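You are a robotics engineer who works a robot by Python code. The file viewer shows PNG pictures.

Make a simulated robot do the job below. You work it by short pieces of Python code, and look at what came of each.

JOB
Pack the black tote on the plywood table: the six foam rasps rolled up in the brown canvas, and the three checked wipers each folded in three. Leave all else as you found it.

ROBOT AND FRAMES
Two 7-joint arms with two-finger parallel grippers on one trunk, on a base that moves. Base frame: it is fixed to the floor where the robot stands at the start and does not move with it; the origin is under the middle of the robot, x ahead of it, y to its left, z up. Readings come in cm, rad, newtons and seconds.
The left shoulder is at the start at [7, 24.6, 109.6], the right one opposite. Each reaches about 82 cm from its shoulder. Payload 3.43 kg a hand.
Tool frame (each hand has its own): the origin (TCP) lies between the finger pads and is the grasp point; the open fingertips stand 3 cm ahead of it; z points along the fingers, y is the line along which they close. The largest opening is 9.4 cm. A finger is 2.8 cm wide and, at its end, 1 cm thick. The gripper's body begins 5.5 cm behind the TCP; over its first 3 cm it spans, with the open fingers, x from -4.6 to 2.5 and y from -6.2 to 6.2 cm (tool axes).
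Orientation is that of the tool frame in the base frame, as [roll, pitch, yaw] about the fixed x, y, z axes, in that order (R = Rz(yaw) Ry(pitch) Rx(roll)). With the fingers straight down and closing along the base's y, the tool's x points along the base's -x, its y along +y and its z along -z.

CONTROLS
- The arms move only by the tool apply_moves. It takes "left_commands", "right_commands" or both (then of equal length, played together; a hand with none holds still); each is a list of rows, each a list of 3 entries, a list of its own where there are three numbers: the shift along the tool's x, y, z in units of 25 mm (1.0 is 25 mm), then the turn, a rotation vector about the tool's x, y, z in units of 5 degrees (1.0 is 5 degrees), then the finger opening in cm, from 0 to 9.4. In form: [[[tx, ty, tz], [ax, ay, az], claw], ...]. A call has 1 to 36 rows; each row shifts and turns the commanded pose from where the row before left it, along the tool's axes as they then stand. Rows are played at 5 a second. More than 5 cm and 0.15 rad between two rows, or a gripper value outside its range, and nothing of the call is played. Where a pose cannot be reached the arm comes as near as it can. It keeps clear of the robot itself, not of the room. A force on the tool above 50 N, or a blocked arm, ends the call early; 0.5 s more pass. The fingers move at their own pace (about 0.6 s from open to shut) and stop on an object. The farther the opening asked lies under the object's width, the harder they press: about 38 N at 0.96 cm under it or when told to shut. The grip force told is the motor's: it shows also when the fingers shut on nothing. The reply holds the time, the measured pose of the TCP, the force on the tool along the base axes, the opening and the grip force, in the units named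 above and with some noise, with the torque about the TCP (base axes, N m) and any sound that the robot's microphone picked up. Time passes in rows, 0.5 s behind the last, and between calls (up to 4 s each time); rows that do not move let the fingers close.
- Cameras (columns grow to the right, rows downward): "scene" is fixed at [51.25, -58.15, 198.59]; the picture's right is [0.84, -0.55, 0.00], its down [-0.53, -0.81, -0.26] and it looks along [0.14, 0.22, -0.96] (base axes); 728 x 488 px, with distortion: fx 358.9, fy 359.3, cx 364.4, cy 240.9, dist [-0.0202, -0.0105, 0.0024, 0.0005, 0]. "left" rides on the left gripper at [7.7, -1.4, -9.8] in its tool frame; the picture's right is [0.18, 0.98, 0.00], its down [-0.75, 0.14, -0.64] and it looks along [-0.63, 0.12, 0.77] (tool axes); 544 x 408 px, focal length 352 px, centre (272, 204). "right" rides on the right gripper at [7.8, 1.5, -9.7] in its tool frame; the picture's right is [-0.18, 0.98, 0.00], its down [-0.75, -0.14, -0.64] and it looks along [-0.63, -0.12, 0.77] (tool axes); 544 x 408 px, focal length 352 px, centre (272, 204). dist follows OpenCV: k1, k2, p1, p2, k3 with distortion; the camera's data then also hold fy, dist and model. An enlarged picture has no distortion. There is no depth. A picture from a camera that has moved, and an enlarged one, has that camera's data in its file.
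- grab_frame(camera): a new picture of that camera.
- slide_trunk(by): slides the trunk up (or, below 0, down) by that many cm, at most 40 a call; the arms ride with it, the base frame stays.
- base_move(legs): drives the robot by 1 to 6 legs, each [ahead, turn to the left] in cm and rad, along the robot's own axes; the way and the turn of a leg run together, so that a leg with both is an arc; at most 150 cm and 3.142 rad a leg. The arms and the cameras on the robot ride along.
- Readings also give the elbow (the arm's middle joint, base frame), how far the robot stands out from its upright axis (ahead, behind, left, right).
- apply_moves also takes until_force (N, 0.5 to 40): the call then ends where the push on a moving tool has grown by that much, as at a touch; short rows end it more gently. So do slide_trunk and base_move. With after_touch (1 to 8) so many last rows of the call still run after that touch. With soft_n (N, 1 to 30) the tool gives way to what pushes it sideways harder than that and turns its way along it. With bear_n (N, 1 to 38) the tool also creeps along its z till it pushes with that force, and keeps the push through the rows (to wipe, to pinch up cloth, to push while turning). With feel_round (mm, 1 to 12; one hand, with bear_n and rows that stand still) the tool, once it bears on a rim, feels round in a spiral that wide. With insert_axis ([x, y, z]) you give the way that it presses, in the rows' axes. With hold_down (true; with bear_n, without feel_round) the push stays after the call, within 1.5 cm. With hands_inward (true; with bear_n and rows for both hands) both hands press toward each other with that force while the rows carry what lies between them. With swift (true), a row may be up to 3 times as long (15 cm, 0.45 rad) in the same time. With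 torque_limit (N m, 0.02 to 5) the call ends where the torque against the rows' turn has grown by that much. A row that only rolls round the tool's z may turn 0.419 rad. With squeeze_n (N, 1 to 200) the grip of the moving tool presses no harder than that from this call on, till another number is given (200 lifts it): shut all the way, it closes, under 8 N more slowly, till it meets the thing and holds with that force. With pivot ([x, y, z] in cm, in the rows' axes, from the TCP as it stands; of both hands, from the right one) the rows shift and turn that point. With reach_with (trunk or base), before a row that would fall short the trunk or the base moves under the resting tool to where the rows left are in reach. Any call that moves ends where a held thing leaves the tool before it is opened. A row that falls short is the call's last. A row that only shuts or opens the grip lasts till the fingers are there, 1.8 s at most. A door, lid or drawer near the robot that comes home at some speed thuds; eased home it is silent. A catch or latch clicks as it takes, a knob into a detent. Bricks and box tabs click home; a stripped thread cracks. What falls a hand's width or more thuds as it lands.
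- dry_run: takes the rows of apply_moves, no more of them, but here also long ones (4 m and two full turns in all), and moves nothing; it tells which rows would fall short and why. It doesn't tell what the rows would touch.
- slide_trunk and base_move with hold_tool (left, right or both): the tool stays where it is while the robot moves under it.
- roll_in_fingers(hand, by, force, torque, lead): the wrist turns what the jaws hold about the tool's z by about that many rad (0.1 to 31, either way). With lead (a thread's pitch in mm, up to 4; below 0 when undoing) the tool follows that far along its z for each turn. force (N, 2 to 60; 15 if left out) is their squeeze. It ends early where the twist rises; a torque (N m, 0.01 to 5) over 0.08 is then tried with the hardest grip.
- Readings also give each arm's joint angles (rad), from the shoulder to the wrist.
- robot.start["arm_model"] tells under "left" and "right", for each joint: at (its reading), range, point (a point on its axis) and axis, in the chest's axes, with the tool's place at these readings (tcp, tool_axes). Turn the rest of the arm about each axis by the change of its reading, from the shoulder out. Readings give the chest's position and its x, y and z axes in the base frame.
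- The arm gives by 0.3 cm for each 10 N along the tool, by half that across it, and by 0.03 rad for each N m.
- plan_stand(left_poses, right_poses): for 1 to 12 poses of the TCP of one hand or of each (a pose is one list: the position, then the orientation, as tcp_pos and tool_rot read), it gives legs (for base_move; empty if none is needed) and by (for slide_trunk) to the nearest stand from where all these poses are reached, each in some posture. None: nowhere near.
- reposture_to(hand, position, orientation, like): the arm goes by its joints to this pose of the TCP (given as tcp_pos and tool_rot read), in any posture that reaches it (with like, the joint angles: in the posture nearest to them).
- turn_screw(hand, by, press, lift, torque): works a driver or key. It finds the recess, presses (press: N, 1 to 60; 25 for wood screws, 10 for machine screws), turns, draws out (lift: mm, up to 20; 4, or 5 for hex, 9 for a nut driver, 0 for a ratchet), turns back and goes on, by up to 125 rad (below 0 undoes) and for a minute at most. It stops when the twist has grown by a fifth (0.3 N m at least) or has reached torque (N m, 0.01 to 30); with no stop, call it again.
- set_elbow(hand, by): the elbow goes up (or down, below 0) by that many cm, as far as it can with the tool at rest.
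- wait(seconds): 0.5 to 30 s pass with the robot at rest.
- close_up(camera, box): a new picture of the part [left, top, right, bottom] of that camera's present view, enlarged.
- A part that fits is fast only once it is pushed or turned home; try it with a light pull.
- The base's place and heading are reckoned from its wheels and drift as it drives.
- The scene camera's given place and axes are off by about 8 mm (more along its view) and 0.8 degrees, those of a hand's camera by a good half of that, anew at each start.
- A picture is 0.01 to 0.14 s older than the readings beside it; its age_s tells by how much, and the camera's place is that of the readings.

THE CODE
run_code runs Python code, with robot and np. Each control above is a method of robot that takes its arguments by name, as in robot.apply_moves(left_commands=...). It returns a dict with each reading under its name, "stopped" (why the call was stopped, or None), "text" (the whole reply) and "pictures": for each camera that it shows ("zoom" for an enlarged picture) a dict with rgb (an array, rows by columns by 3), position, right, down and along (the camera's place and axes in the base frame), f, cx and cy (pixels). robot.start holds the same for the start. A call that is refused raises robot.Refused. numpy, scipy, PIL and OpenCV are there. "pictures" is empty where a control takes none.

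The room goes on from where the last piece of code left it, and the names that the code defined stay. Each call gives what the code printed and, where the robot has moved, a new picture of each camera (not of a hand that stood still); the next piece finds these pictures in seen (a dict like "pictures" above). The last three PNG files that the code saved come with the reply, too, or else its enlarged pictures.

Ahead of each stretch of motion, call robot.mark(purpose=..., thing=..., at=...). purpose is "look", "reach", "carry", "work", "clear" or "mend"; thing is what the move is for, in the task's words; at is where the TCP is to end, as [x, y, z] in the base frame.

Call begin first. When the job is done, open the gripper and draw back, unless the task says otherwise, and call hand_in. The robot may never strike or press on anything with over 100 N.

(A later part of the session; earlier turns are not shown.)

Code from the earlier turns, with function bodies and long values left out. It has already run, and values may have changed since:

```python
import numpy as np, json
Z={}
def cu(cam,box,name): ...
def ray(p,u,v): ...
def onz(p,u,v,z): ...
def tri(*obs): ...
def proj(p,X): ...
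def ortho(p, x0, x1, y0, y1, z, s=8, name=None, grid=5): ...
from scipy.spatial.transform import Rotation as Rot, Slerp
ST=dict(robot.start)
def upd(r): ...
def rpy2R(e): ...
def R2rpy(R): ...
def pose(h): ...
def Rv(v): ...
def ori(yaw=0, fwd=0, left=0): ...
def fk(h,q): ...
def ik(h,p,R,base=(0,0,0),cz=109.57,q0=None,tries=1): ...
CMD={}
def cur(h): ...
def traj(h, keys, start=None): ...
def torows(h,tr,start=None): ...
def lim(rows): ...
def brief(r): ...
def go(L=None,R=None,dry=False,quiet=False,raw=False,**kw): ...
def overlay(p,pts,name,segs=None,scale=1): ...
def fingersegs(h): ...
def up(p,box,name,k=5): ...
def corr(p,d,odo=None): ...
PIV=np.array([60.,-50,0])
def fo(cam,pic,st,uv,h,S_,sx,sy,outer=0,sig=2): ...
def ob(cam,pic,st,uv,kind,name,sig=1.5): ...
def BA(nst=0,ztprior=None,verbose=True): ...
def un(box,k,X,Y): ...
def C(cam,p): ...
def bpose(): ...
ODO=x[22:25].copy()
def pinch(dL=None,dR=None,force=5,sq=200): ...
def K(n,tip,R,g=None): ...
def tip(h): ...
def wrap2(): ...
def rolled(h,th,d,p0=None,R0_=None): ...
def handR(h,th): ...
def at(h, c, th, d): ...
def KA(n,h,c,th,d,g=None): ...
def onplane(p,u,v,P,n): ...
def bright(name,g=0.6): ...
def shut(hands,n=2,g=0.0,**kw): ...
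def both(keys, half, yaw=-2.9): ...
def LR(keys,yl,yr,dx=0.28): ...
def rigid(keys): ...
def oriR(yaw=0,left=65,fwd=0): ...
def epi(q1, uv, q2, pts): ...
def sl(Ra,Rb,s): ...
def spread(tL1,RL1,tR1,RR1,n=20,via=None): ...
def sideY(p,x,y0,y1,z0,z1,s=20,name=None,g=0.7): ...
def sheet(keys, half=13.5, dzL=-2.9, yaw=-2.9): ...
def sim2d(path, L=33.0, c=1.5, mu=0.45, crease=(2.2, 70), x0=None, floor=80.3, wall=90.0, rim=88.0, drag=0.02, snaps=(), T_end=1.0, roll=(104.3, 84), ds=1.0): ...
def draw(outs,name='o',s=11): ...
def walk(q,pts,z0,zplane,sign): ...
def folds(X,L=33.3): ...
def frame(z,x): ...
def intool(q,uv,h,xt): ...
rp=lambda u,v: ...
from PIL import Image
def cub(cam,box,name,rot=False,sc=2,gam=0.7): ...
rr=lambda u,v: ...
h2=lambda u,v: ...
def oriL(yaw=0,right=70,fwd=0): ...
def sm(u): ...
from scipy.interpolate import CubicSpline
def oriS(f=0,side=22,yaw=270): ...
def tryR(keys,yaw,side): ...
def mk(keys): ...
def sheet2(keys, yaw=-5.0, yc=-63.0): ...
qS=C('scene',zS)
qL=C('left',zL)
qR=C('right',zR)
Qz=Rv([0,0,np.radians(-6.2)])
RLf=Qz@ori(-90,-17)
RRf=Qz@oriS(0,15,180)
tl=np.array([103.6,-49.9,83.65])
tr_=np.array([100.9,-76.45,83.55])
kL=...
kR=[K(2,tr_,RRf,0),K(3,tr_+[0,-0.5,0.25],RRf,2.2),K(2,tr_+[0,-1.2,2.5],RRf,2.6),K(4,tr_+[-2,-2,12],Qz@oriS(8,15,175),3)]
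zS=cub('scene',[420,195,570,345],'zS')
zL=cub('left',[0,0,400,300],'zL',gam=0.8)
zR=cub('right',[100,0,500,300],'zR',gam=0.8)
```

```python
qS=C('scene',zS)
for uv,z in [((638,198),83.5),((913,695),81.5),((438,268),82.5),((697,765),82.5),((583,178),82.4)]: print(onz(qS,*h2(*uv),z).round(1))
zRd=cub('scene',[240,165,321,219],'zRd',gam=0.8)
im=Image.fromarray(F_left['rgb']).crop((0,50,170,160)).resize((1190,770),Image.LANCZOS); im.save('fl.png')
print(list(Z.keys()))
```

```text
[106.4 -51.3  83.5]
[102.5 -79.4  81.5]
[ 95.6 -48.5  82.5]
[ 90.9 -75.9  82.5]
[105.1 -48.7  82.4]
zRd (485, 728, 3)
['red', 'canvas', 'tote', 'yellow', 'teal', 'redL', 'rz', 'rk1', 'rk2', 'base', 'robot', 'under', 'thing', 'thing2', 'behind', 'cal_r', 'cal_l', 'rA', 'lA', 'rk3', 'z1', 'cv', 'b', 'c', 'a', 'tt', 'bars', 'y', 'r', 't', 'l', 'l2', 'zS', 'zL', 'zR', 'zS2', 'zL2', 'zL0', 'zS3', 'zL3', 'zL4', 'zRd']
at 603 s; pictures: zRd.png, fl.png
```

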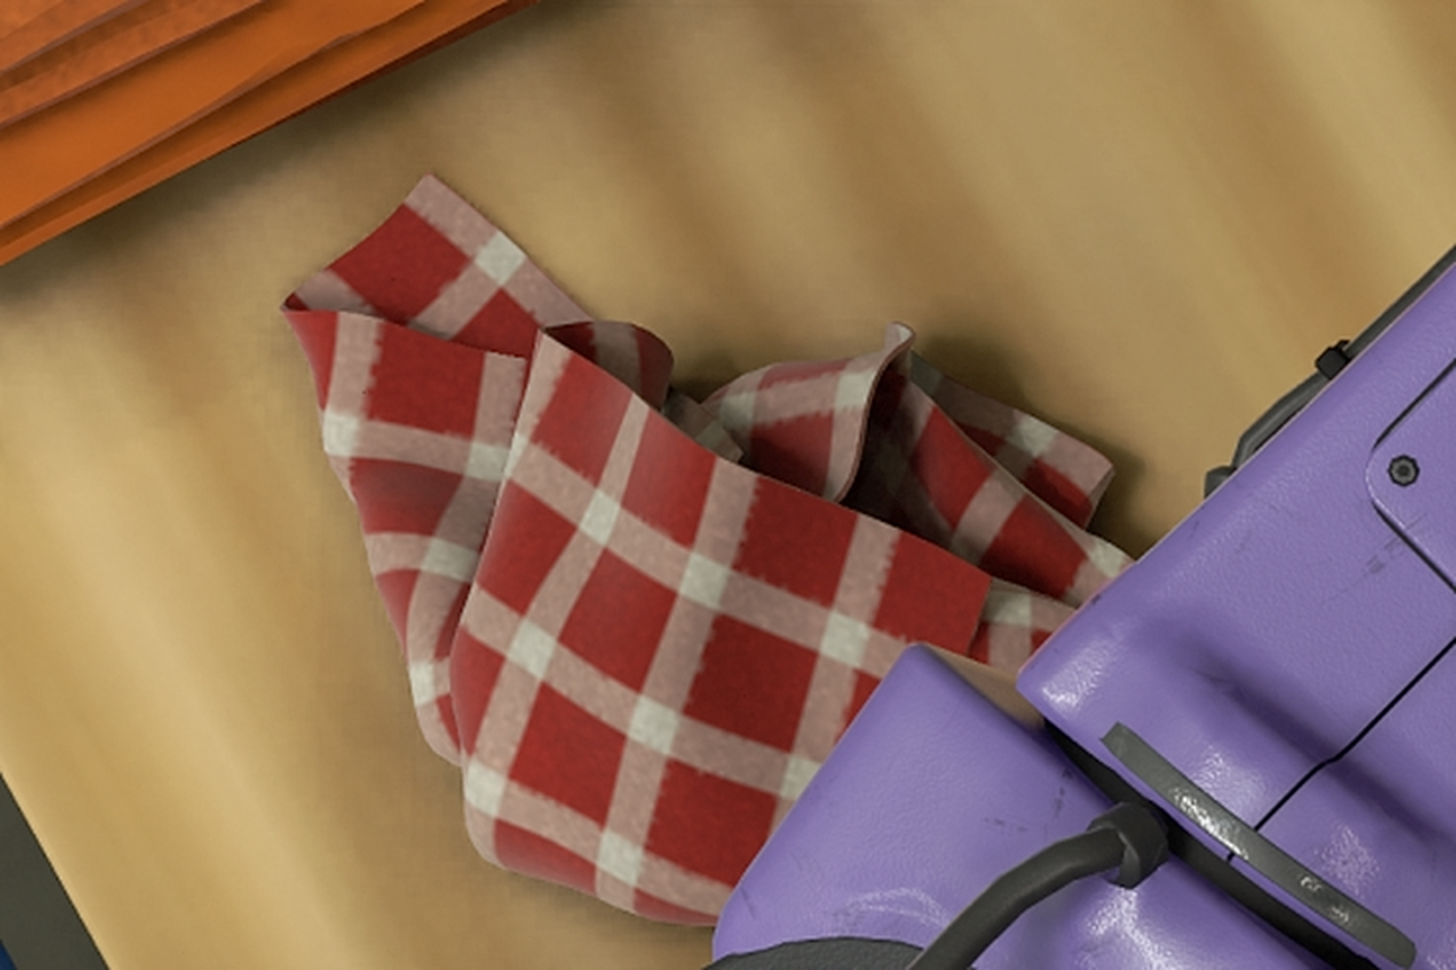

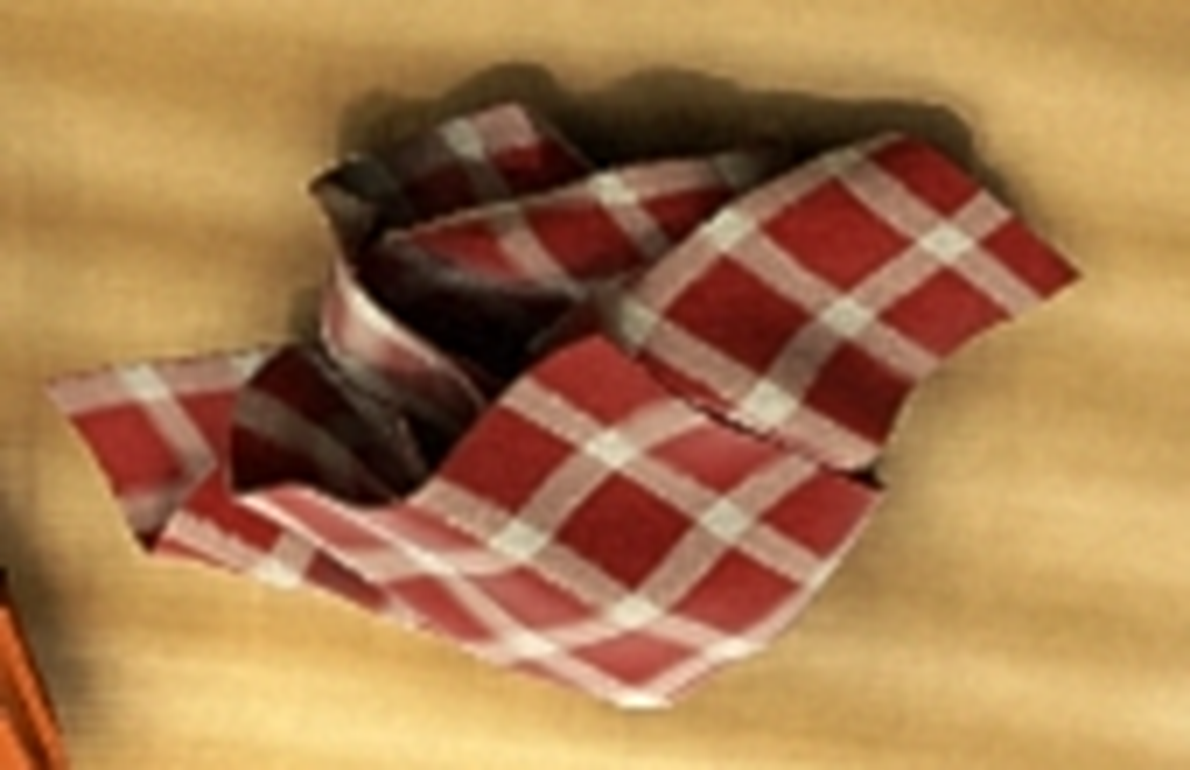

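```python
for k in ['red','redL','r']:
    p=Z[k]; print(k,np.round(p['position'],1),p['rgb'].shape,p['f'])
    a=p['rgb'].astype(float)/255
    im=Image.fromarray((255*a**0.8).astype(np.uint8)); im.resize((im.size[0]*2,im.size[1]*2),Image.LANCZOS).save('k_'+k+'.png')
```

```text
red [ 51.2 -58.2 198.6] (485, 728, 3) 2661.4
redL [ 40.   -2.6 106.3] (408, 544, 3) 637.5
r [ 91.2 -83.7 111.2] (408, 544, 3) 573.7
at 603 s; pictures: k_red.png, k_redL.png, k_r.png
```

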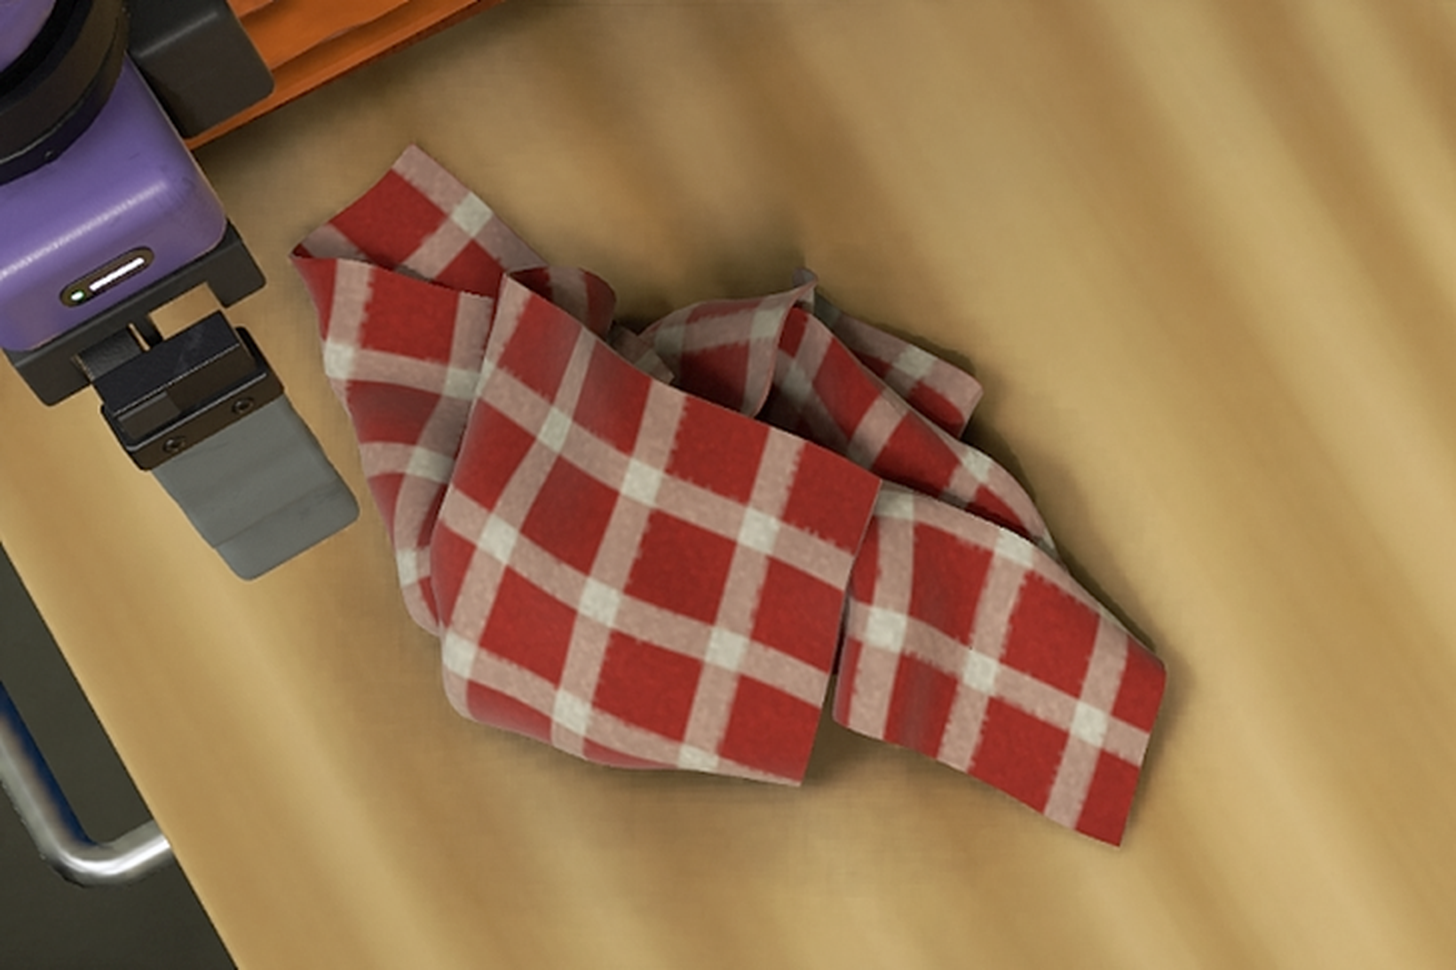

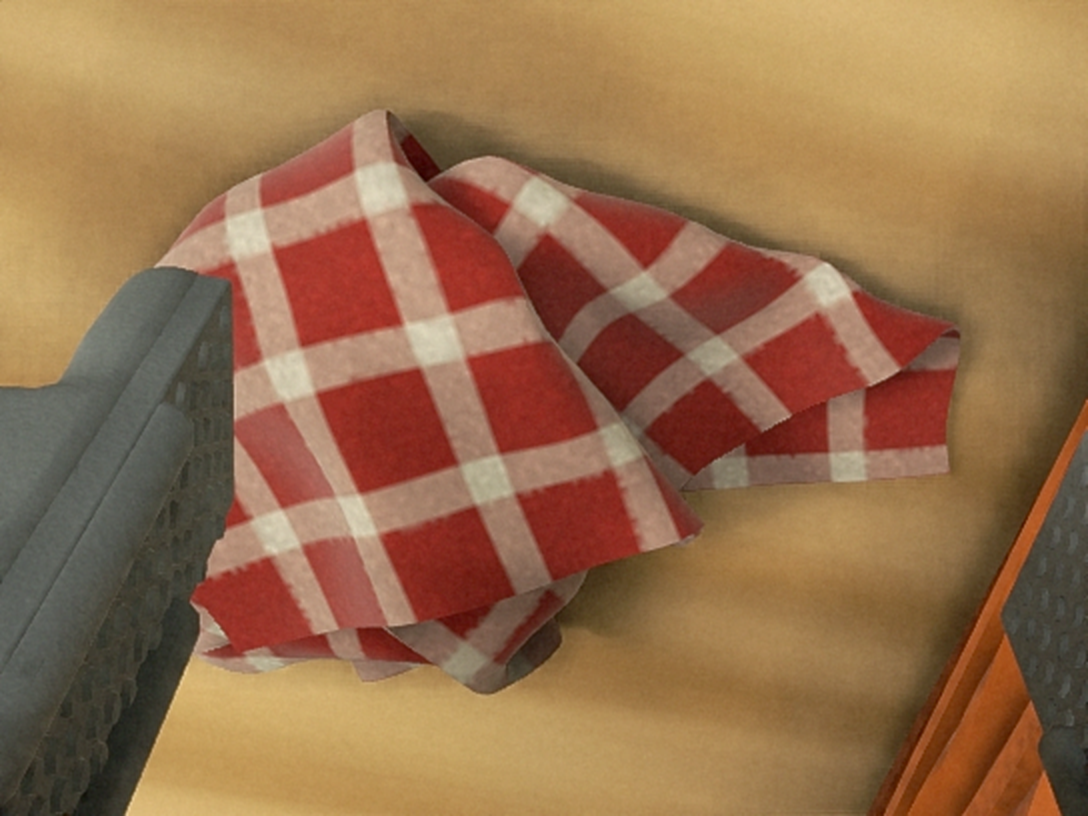

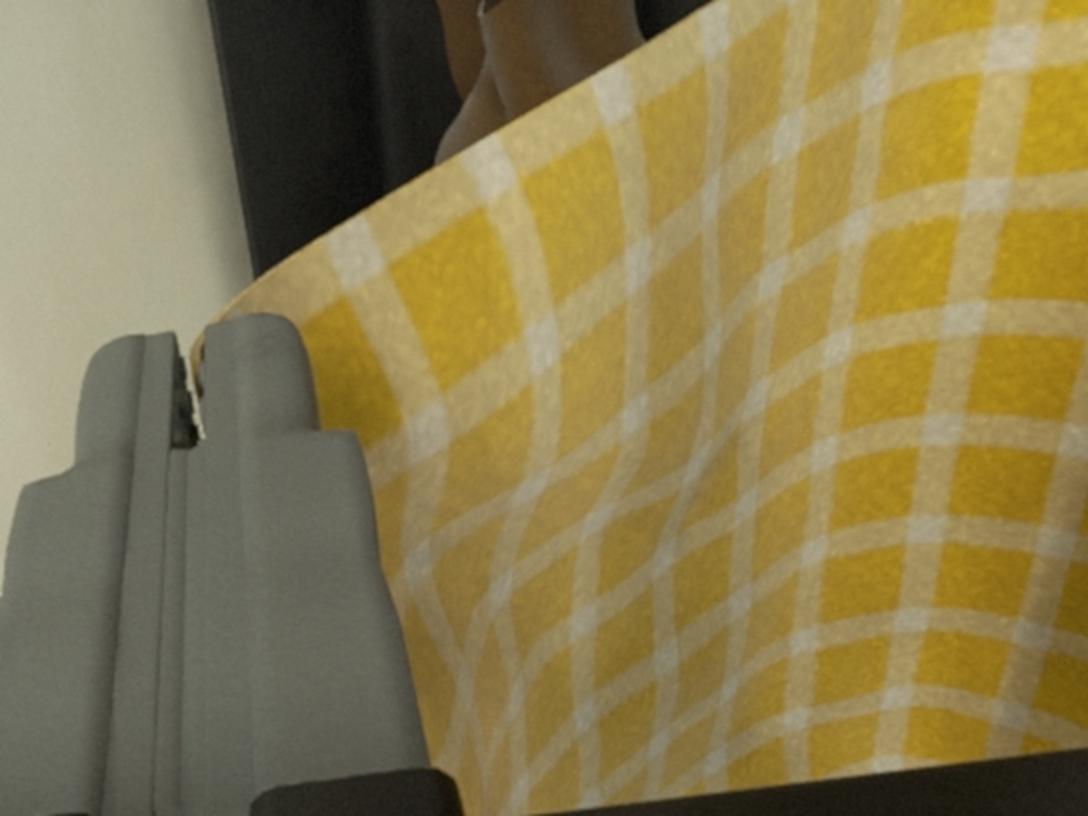

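```python
qk=C('scene',Z['red']); qF=C('left',F_left); qrl=C('left',Z['redL']); qd=C('scene',zRd)
fl=lambda u,v:(u/7-0.43,50+v/7-0.43)
print(ODO)
RP={}
for nm,a,b in [('D',(880,482),(603,335)),('e1',(785,432),(520,383)),('e2',(672,385),(425,492)),('fold',(510,272),(237,495)),('c11',(757,533),(610,452)),('c21',(640,483),(520,542)),('c12',(725,648),(722,520)),('c22',(598,603),(637,612)),('q1',(848,570),(703,412)),('q2',(826,688),(815,462)),('qf',(800,785),(882,488)),('Q',(1120,847),(1080,272)),('Qc',(1090,722),(945,242)),('Qf',(1165,665),(893,133)),('A',(413,145),(47,380)),('P',(980,385),(520,103)),('u1',(893,503),(630,322)),('u2',(1018,550),(725,228)),('u3',(885,627),(768,403))]:
    X,e=tri((qk,*h2(*a)),(qF,*fl(*b))); RP[nm]=X; print(nm,X.round(2),e)
```

```text
[0.36 0.81 0.01]
D [58.91 -9.34 86.19] [0.08, 0.08]
e1 [57.72 -7.32 86.32] [0.04, 0.04]
e2 [56.1  -5.88 88.27] [0.01, 0.01]
fold [54.49 -0.61 86.35] [0.06, 0.06]
c11 [56.01 -8.65 85.71] [0.1, 0.1]
c21 [54.38 -6.85 87.01] [0.04, 0.04]
c12 [ 54.05 -10.2   84.7 ] [0.1, 0.1]
c22 [52.19 -8.31 85.87] [0.02, 0.02]
q1 [ 57.24 -10.76  85.9 ] [0.03, 0.03]
q2 [ 55.46 -12.23  84.31] [0.01, 0.01]
qf [ 53.85 -12.9   82.22] [0.14, 0.14]
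Q [ 59.21 -17.86  81.46] [0.19, 0.19]
Qc [ 60.13 -15.42  82.74] [0.15, 0.15]
Qf [ 62.31 -14.86  82.53] [0.37, 0.37]
A [54.31  5.9  81.77] [0.05, 0.05]
P [62.28 -7.17 83.03] [0.03, 0.03]
u1 [58.94 -9.64 85.54] [0.08, 0.08]
u2 [ 60.78 -11.69  84.65] [0.17, 0.17]
u3 [ 57.28 -12.    85.27] [0.08, 0.08]
at 603 s; pictures: none, as the robot has not moved
```

```python
def toNow(q):
    q=dict(q); Rz=Rv([0,0,-ODO[2]]); q['position']=Rz@(q['position']-PIV-[ODO[0],ODO[1],0])+PIV
    for k in('right','down','along'): q[k]=Rz@q[k]
    return q
qrl=toNow(C('left',Z['redL']))
for nm,a,b in [('A',(413,145),(948,472)),('D',(880,482),(192,600)),('fold',(510,272),(698,528)),('c21',(640,483),(352,515)),('c11',(757,533),(278,533)),('e2',(672,385),(398,625))]:
    print(nm,tri((qk,*h2(*a)),(qrl,*h2(*b))))
pit=np.radians(24)
zt=np.array([-0.76*np.cos(pit),-0.65*np.cos(pit),-np.sin(pit)]); RG=frame(zt,[0.62,-0.76,-0.2]); print(RG)
tg=RP['e1']*0.85+RP['D']*0.15+1.3*RG[:,2]; pre=tg-7.5*RG[:,2]; print(tg,pre)
R0_=cur('left')[1]; t0=tip('left')
def path(pts,us,Rs,N,g):
    cs=CubicSpline(us,pts,bc_type='natural'); ks=[]
    for i in range(1,N+1):
        s=i/N; ks.append(K(1,cs(s),Rs(s),g))
    return ks
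Rmid=ori(-165)
def Rs(s): 
    yaw=-96-(231-96)*s; Rt=RG@ori(-231).T
    return Rv(Rot.from_matrix(Rt).as_rotvec()*sm((s-0.2)/0.8))@ori(yaw)
kL=path([t0,[91,-35,100],[74,-14,97],pre],[0,0.3,0.68,1],Rs,22,2.6)
go(L=kL,dry=True); go(L=kL+[K(5,tg,RG)],dry=True)
```

```text
A (array([54.37,  6.79, 80.25]), [0.01, 0.01])
D (array([58.53, -9.33, 84.69]), [0.69, 0.69])
fold (array([54.55,  0.61, 84.07]), [0.04, 0.04])
c21 (array([54.39, -6.33, 85.75]), [0.03, 0.03])
c11 (array([56.09, -8.07, 84.25]), [0.05, 0.05])
e2 (array([56.13, -5.17, 86.75]), [0.05, 0.05])
[[ 0.69 -0.19 -0.69]
 [-0.7  -0.39 -0.59]
 [-0.16  0.9  -0.41]]
[56.99 -8.4  85.77] [62.2  -3.94 88.82]
{'left_commands': array([3.43, 0.13])} 22 every row is in reach
{'left_commands': array([3.43, 0.13])} 27 every row is in reach
at 603 s; pictures: scene
```

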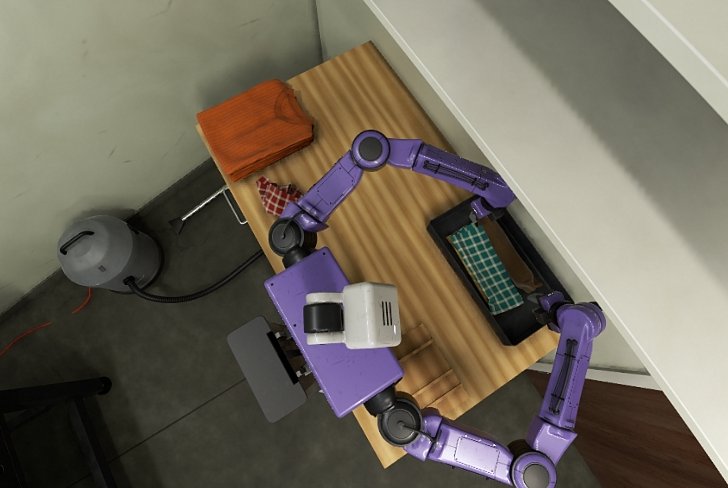

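```python
zO=cub('scene',[190,70,340,200],'zO',gam=0.8)
qO=C('scene',zO)
def handpts(t,R):
    P=[]
    for x in(-4.6,2.5):
        for y in(-6.2,6.2):
            for z in(-8.5,-12): P.append([x,y,z])
    for y in(-2.2,2.2):
        for z in(-11,-16): P.append([-8.5,y,z])
    for a in np.arange(0,6.28,0.785):
        for z,r_ in((-16,4.5),(-21.5,6),(-25,6)): P.append([r_*np.cos(a),r_*np.sin(a),z])
    for y in(-3.2,0.4):
        for z in(-11.5,-15): P.append([9.6,y,z])
    return t+np.array(P)@R.T
```

```text
zO (485, 728, 3)
at 603 s; pictures: zO.png
```

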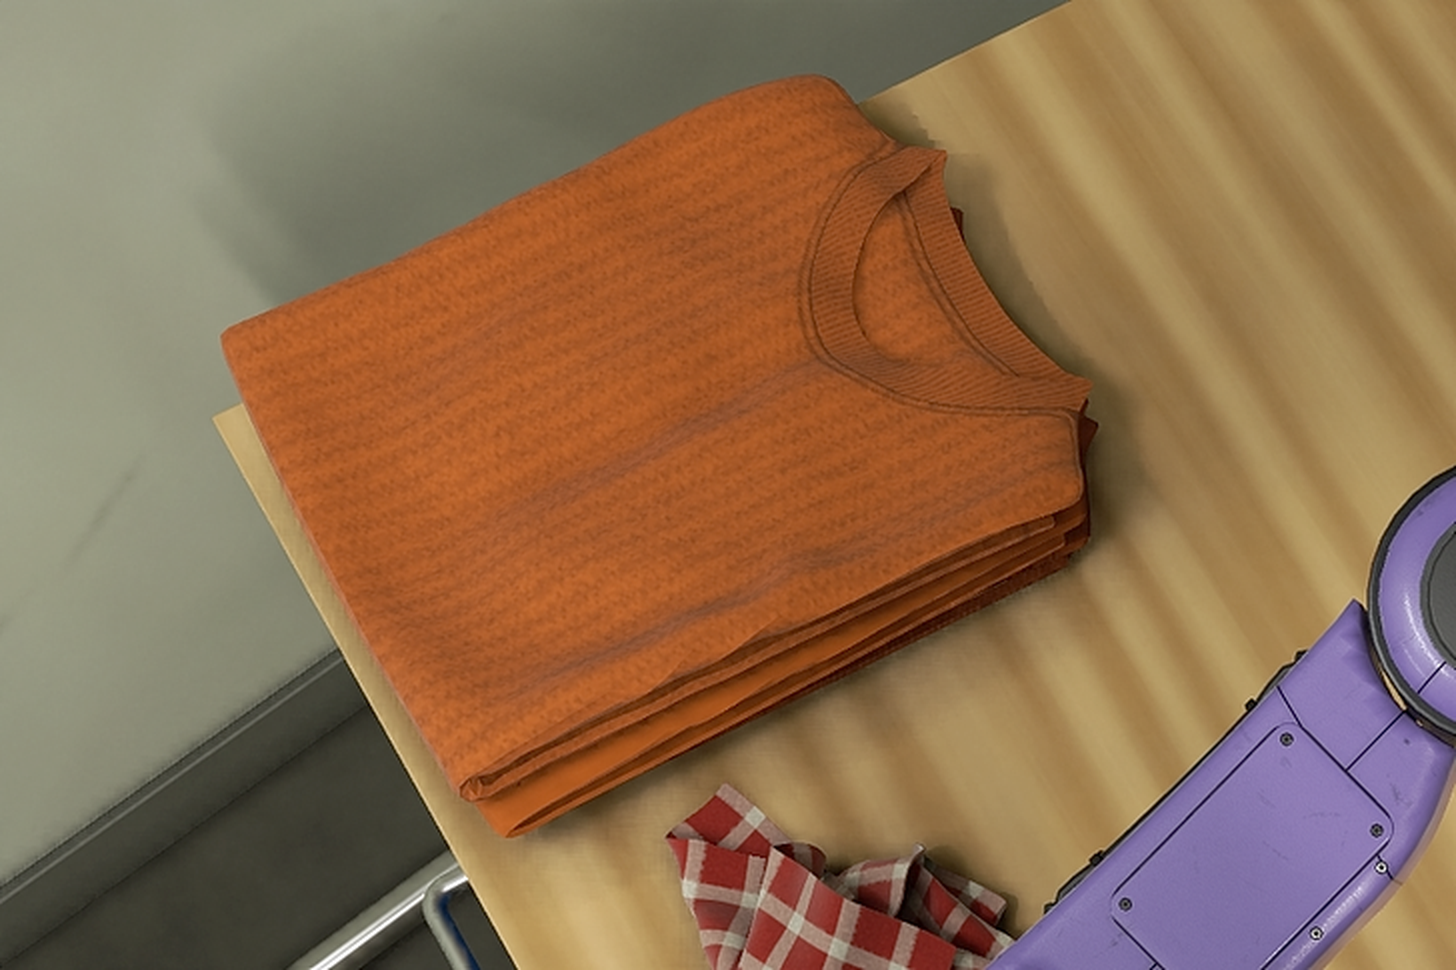

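```python
print([onz(qO,*h2(*uv),z).round(1).tolist() for uv,z in [((510,838),81),((800,700),80.5),((1065,565),80.5),((470,790),88),((780,615),88),((1075,508),88)]])
pit=np.radians(29)
zt=np.array([-0.79*np.cos(pit),-0.61*np.cos(pit),-np.sin(pit)]); RG=frame(zt,[0.6,-0.78,-0.15]); print(RG)
tg=np.array([57.9,-7.0,84.8])+1.3*RG[:,2]+0.4*RG[:,1]*np.sign(RG[2,1]); pre=tg-7*RG[:,2]; print(tg,pre)
kL=path([t0,[91,-35,100],[74,-15,96],pre],[0,0.3,0.68,1],Rs,22,2.6)
for k in kL[12:]:
    P=handpts(k[1]+3*k[2][:,2],k[2]); m=(P[:,1]>6)&(P[:,0]<85)
    print((k[1]+3*k[2][:,2]).round(1),P[:,2].min().round(1),P[m][np.argmin(P[m][:,2])].round(1) if m.any() else None)
go(L=kL+[K(5,tg,RG)],dry=True)
```

```text
[[44.3, 9.5, 81.0], [59.6, 8.6, 80.5], [74.3, 7.8, 80.5], [44.3, 8.5, 88.0], [60.5, 8.5, 88.0], [74.8, 5.9, 88.0]]
[[ 0.66 -0.3  -0.69]
 [-0.75 -0.4  -0.53]
 [-0.11  0.87 -0.49]]
[56.88 -7.85 84.52] [61.72 -4.11 87.91]
[ 78.  -19.3  97.8] 102.6 None
[ 75.9 -17.   96.9] 100.7 None
[ 73.9 -14.9  96. ] 98.7 None
[ 72.  -13.   94.9] 96.6 None
[ 70.2 -11.3  93.9] 94.6 None
[68.4 -9.7 92.7] 92.6 [ 84.8   6.8 103.7]
[66.7 -8.2 91.6] 90.7 [81.7  6.6 99. ]
[65.  -6.8 90.4] 89.1 [80.7  7.8 96.7]
[63.4 -5.4 89.1] 87.6 [69.9  7.1 90.8]
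[61.7 -4.1 87.9] 86.4 [66.5  6.3 87.2]
{'left_commands': array([3.31, 0.13])} 27 every row is in reach
at 603 s; pictures: scene
```

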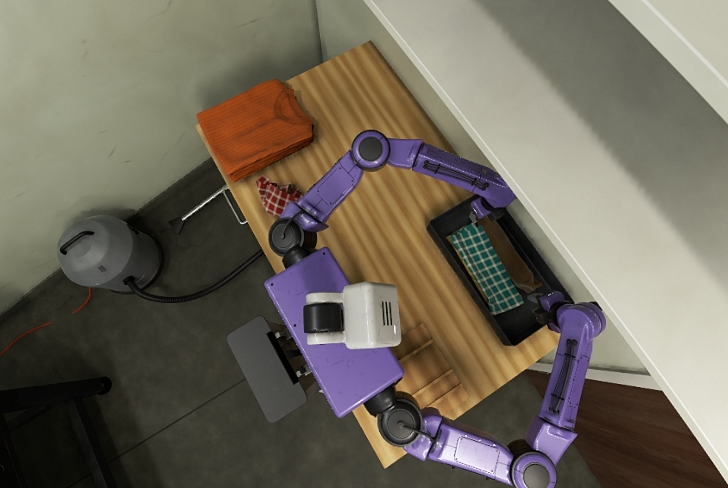

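```python
zt=np.array([-0.82*np.cos(pit),-0.57*np.cos(pit),-np.sin(pit)]); RG=frame(zt,[0.57,-0.81,-0.12])
tg=np.array([57.9,-7.0,84.8])+1.3*RG[:,2]+0.4*RG[:,1]; pre=tg-6.4*RG[:,2]+[0,0,0.3]; print(tg,pre)
kL=path([t0,[91,-35,100],[74,-15.5,96],pre],[0,0.3,0.68,1],Rs,22,2.6)
P=handpts(pre,RG); m=(P[:,1]>4)&(P[:,2]<91); print(P[m].round(1))
robot.mark(purpose='reach',thing='red checked wiper, its top corner',at=[float(x) for x in (tg-3*RG[:,2]).round(1)])
r=go(L=kL)
zS=cub('scene',[250,160,340,220],'zS',gam=0.8)
zL=cub('left',[130,0,430,225],'zL',gam=0.6)
```

```text
[56.83 -7.79 84.52] [61.43 -4.6  87.92]
[[66.8  5.5 87.1]
 [69.3  7.3 88.8]]
t 608.5 stopped: None
  left [63.33, -3.18, 88.8] [2.086, 0.086, -0.911] F [-0.4, -2.9, 0.2] w 2.59 0.0 q [1.012, 1.847, 1.663, 1.707, 0.312, -2.88, -2.812]
  right [98.14, -79.14, 98.54] [-2.868, -0.115, -0.195] F [0.4, 1.0, -0.4] w 2.99 0.0 q [1.676, 1.002, 1.627, 1.679, -0.878, -1.714, -1.78]
  ["left joints allow a turn about the tool's z of: [0.175, -6.283]"]
zS (485, 728, 3)
zL (408, 544, 3)
at 608 s; pictures: scene, left, zS.png, zL.png
```

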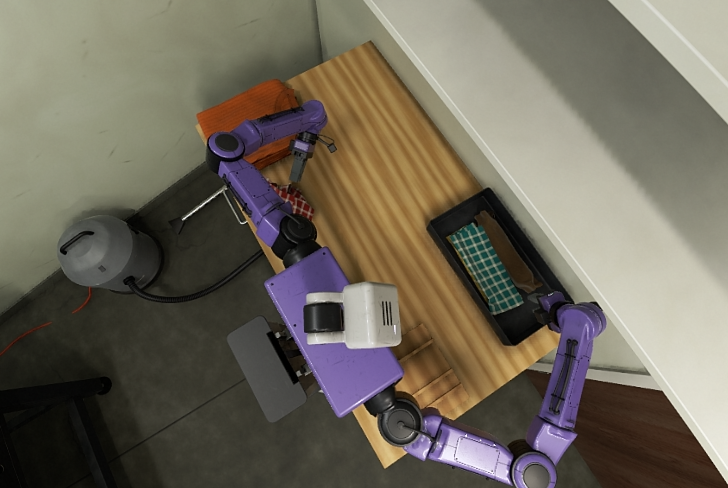

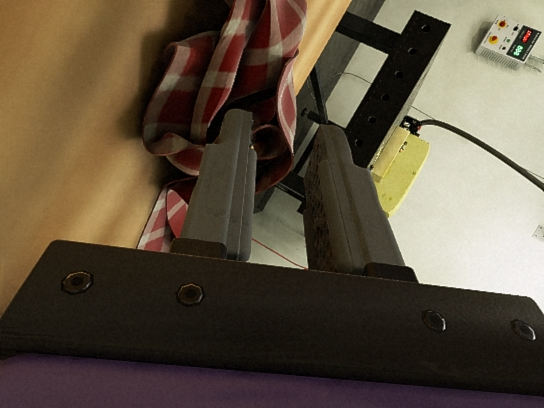

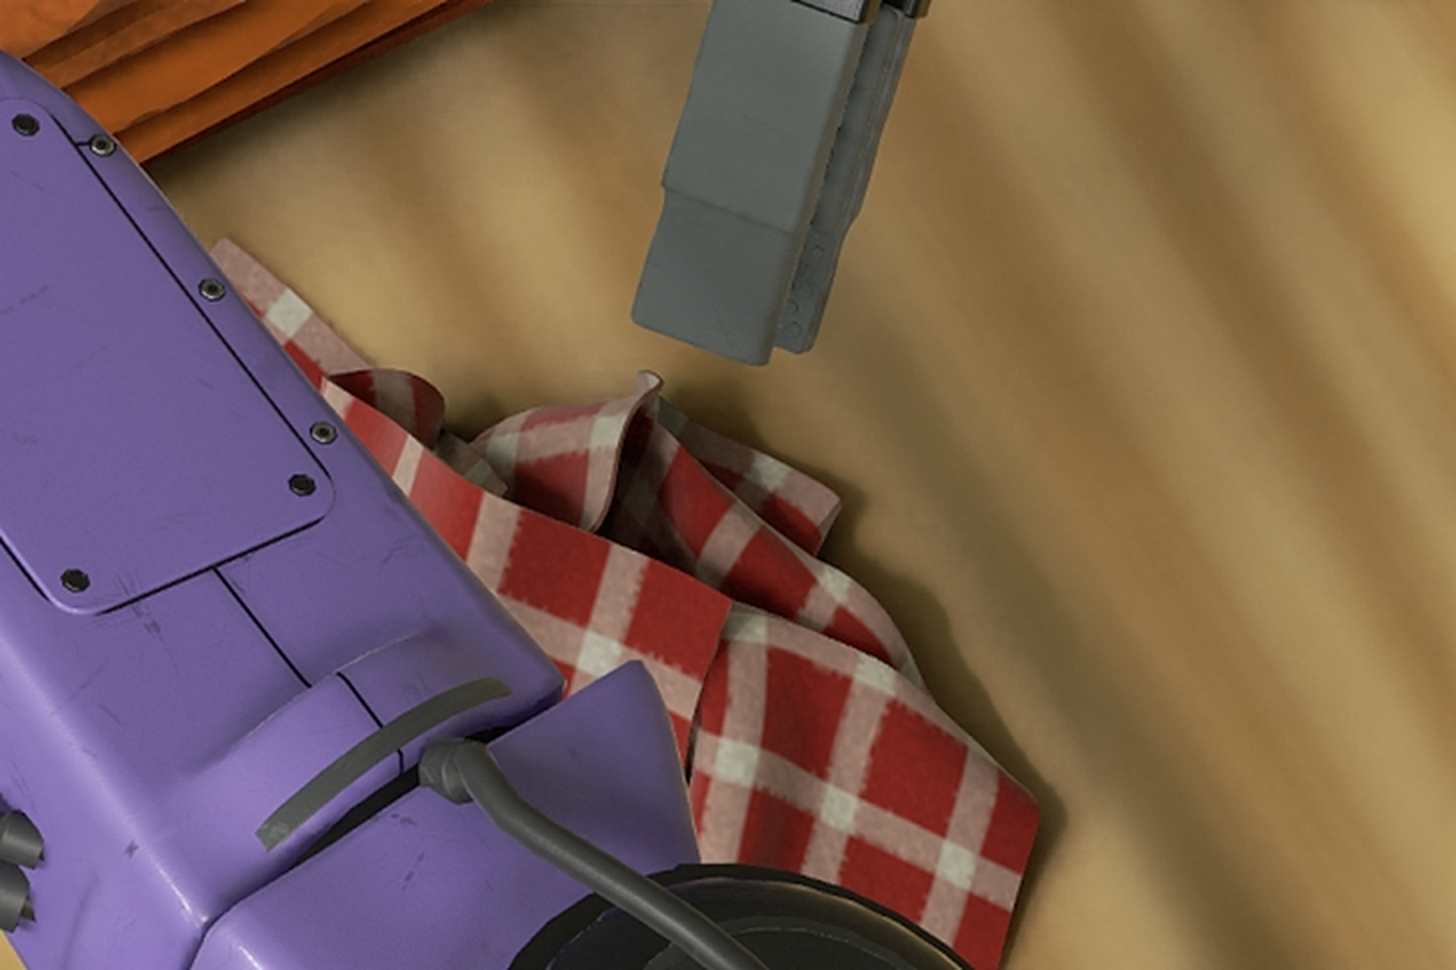

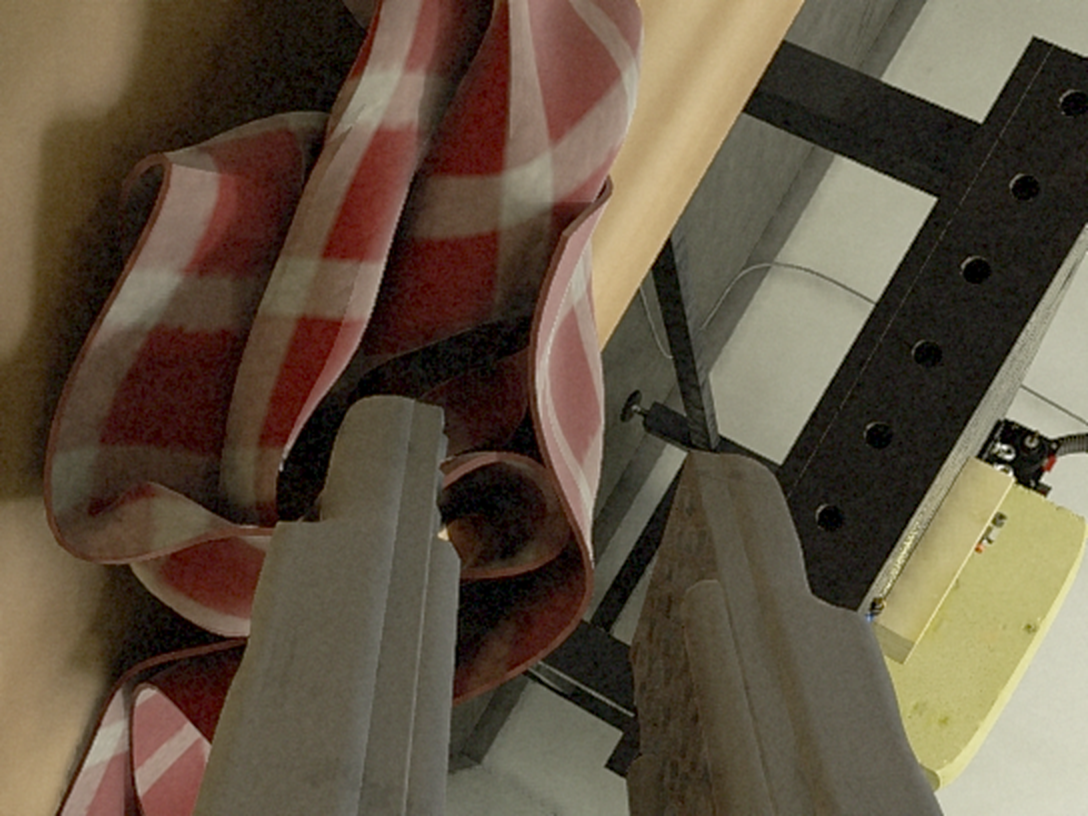

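```python
qS=C('scene',zS); qL=C('left',zL); p,R=pose('left'); t=tip('left'); print(t,cur('left')[0]-p)
def show(nm,X,e): print(nm,X.round(2),np.round(e,2),'tool',(R.T@(X-t)).round(2))
show('D',*tri((qS,*h2(732,598)),(qL,*h2(567,233))))
poly=[h2(*a) for a in [(732,598),(650,558),(600,535),(515,500),(440,455),(325,378)]]
for uv in [(548,275),(533,340),(533,400),(548,460),(585,555)]:
    X,e,w=epi(qL,h2(*uv),qS,poly); show(str(uv)+str((w*2).round()),X,e)
show('c',*tri((qS,*h2(745,625)),(qL,*h2(525,195))))
show('c2',*tri((qS,*h2(737,762)),(qL,*h2(628,75))))
show('P',*tri((qS,*h2(840,497)),(qL,*h2(163,160))))
show('peak',*tri((qS,*h2(650,375)),(qL,*h2(70,545))))
show('mid',*tri((qS,*h2(738,520)),(qL,*h2(310,285))))
zL2=cub('left',[205,30,325,120],'zL2',gam=0.45)
```

```text
[61.19 -4.68 87.33] [0.25 0.08 0.58]
D [59.03 -8.59 84.69] [0.11 0.11] tool [ 1.99 -0.13  4.8 ]
(548, 275)[698. 581.] [58.66 -7.98 84.66] 0.0 tool [ 1.28 -0.25  4.76]
(533, 340)[658. 562.] [58.19 -7.2  84.76] 0.0 tool [ 0.37 -0.29  4.66]
(533, 400)[621. 545.] [57.71 -6.54 85.03] 0.0 tool [-0.46 -0.12  4.54]
(548, 460)[579. 527.] [57.17 -5.95 85.52] 0.0 tool [-1.3   0.27  4.39]
(585, 555)[510. 497.] [56.25 -5.06 86.51] 0.01 tool [-2.65  1.13  4.12]
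c [58.98 -8.85 83.84] [0.15 0.15] tool [ 2.24 -0.75  5.37]
c2 [ 57.32 -11.47  83.66] [0.02 0.02] tool [3.3  0.6  7.95]
P [62.41 -6.29 81.22] [0.13 0.13] tool [ 2.54 -5.13  2.93]
peak [60.45 -1.6  81.3 ] [0.11 0.11] tool [-2.36 -6.09  1.94]
mid [60.22 -6.14 82.42] [0.08 0.08] tool [ 0.98 -3.4   3.83]
zL2 (408, 544, 3)
at 608 s; pictures: zL2.png
```

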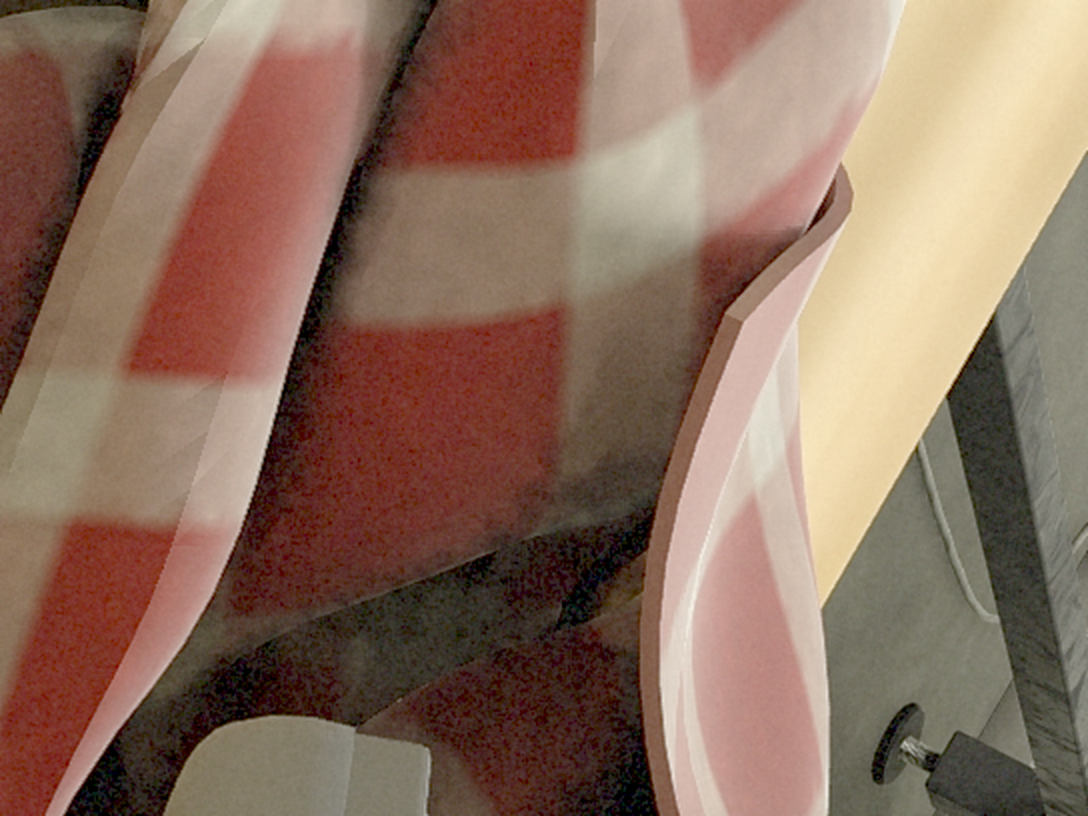

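```python
print(ST['left_elbow'],Rot.from_matrix(cur('left')[1]@R.T).as_rotvec())
tg=t+R@np.array([0.0,0.38,5.95]); RGm=R.copy(); print(tg)
go(L=[K(2,tg-3.5*R[:,2],RG,2.2),K(3,tg,RG,2.2)],dry=True)
r=go(L=[K(3,tg-2.2*R[:,2],RG,2.2)])
print(R.T@(tip('left')-tg))
zL=cub('left',[170,0,370,150],'zL',gam=0.5)
```

```text
[47.4, -0.5, 112.7] [0.   0.01 0.  ]
[56.81 -7.79 84.74]
{'left_commands': array([1.62, 0.  ])} 5 every row is in reach
t 609.5 stopped: None
  left [60.31, -5.2, 86.67] [2.086, 0.086, -0.911] F [-0.7, -2.5, 0.3] w 2.18 0.0 q [1.225, 1.92, 1.417, 1.827, 0.091, -2.704, -2.941]
  right [98.13, -79.13, 98.55] [-2.868, -0.115, -0.195] F [0.4, 1.0, -0.4] w 2.99 0.0 q [1.677, 1.0, 1.627, 1.677, -0.878, -1.714, -1.78]
  ["left joints allow a turn about the tool's z of: [0.175, -6.283]"]
[-0.07 -0.46 -1.74]
zL (408, 544, 3)
at 610 s; pictures: scene, left, zL.png
```

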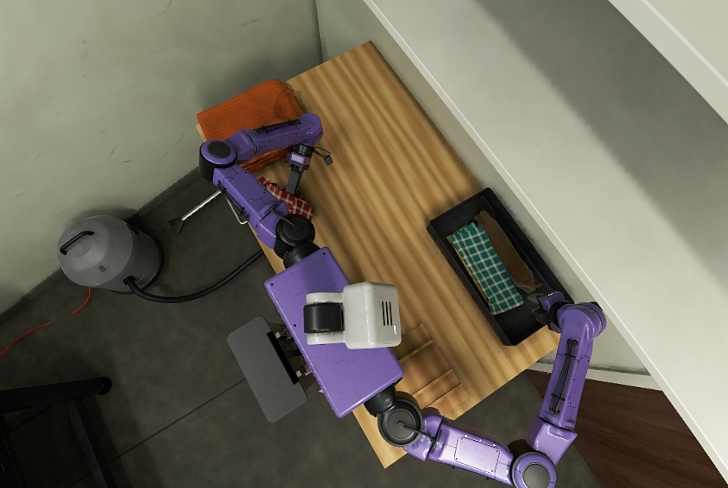

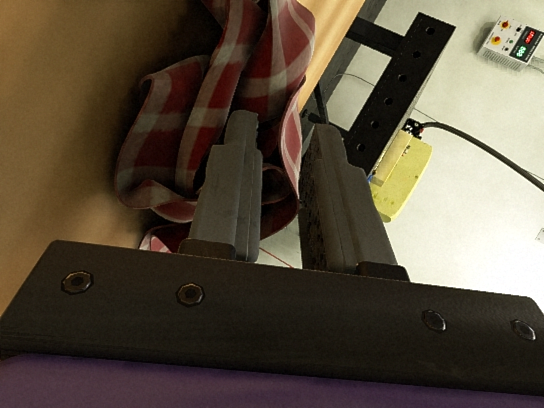

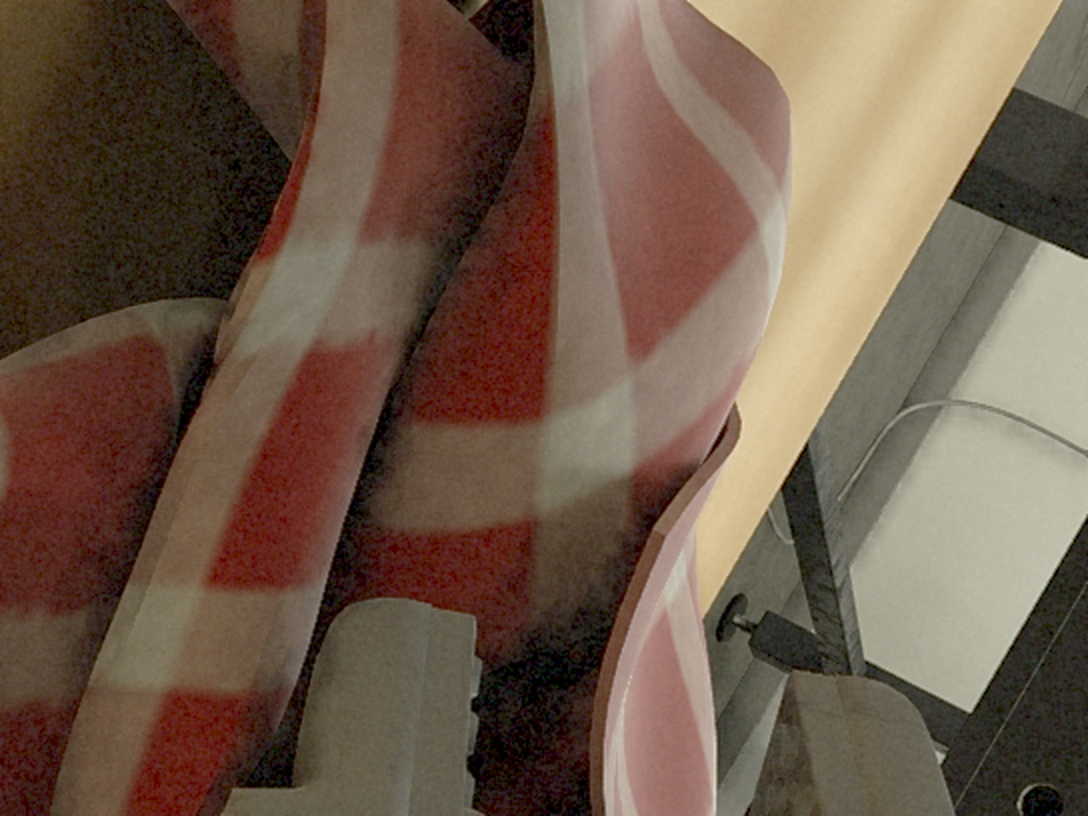

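```python
CMD.pop('left',None); R=pose('left')[1]
r=go(L=[K(1,tg-1.3*R[:,2],R,2.2),K(2,tg,R,2.2)])
print(R.T@(tip('left')-tg))
zL=cub('left',[190,40,350,160],'zL',gam=0.5)
zS=cub('scene',[272,178,320,210],'zS',gam=0.8)
```

```text
t 610.6 stopped: None
  left [58.95, -6.32, 86.2] [2.086, 0.086, -0.911] F [-1.0, -2.7, 0.3] w 2.18 0.1 q [1.272, 1.962, 1.358, 1.888, 0.028, -2.653, -2.967]
  right [98.12, -79.13, 98.55] [-2.868, -0.115, -0.195] F [0.4, 1.0, -0.2] w 2.99 0.1 q [1.677, 1.0, 1.627, 1.679, -0.878, -1.714, -1.78]
  ["left joints allow a turn about the tool's z of: [0.175, -6.283]"]
[0.02 0.   0.02]
zL (408, 544, 3)
zS (485, 728, 3)
at 611 s; pictures: scene, left, zL.png, zS.png
```

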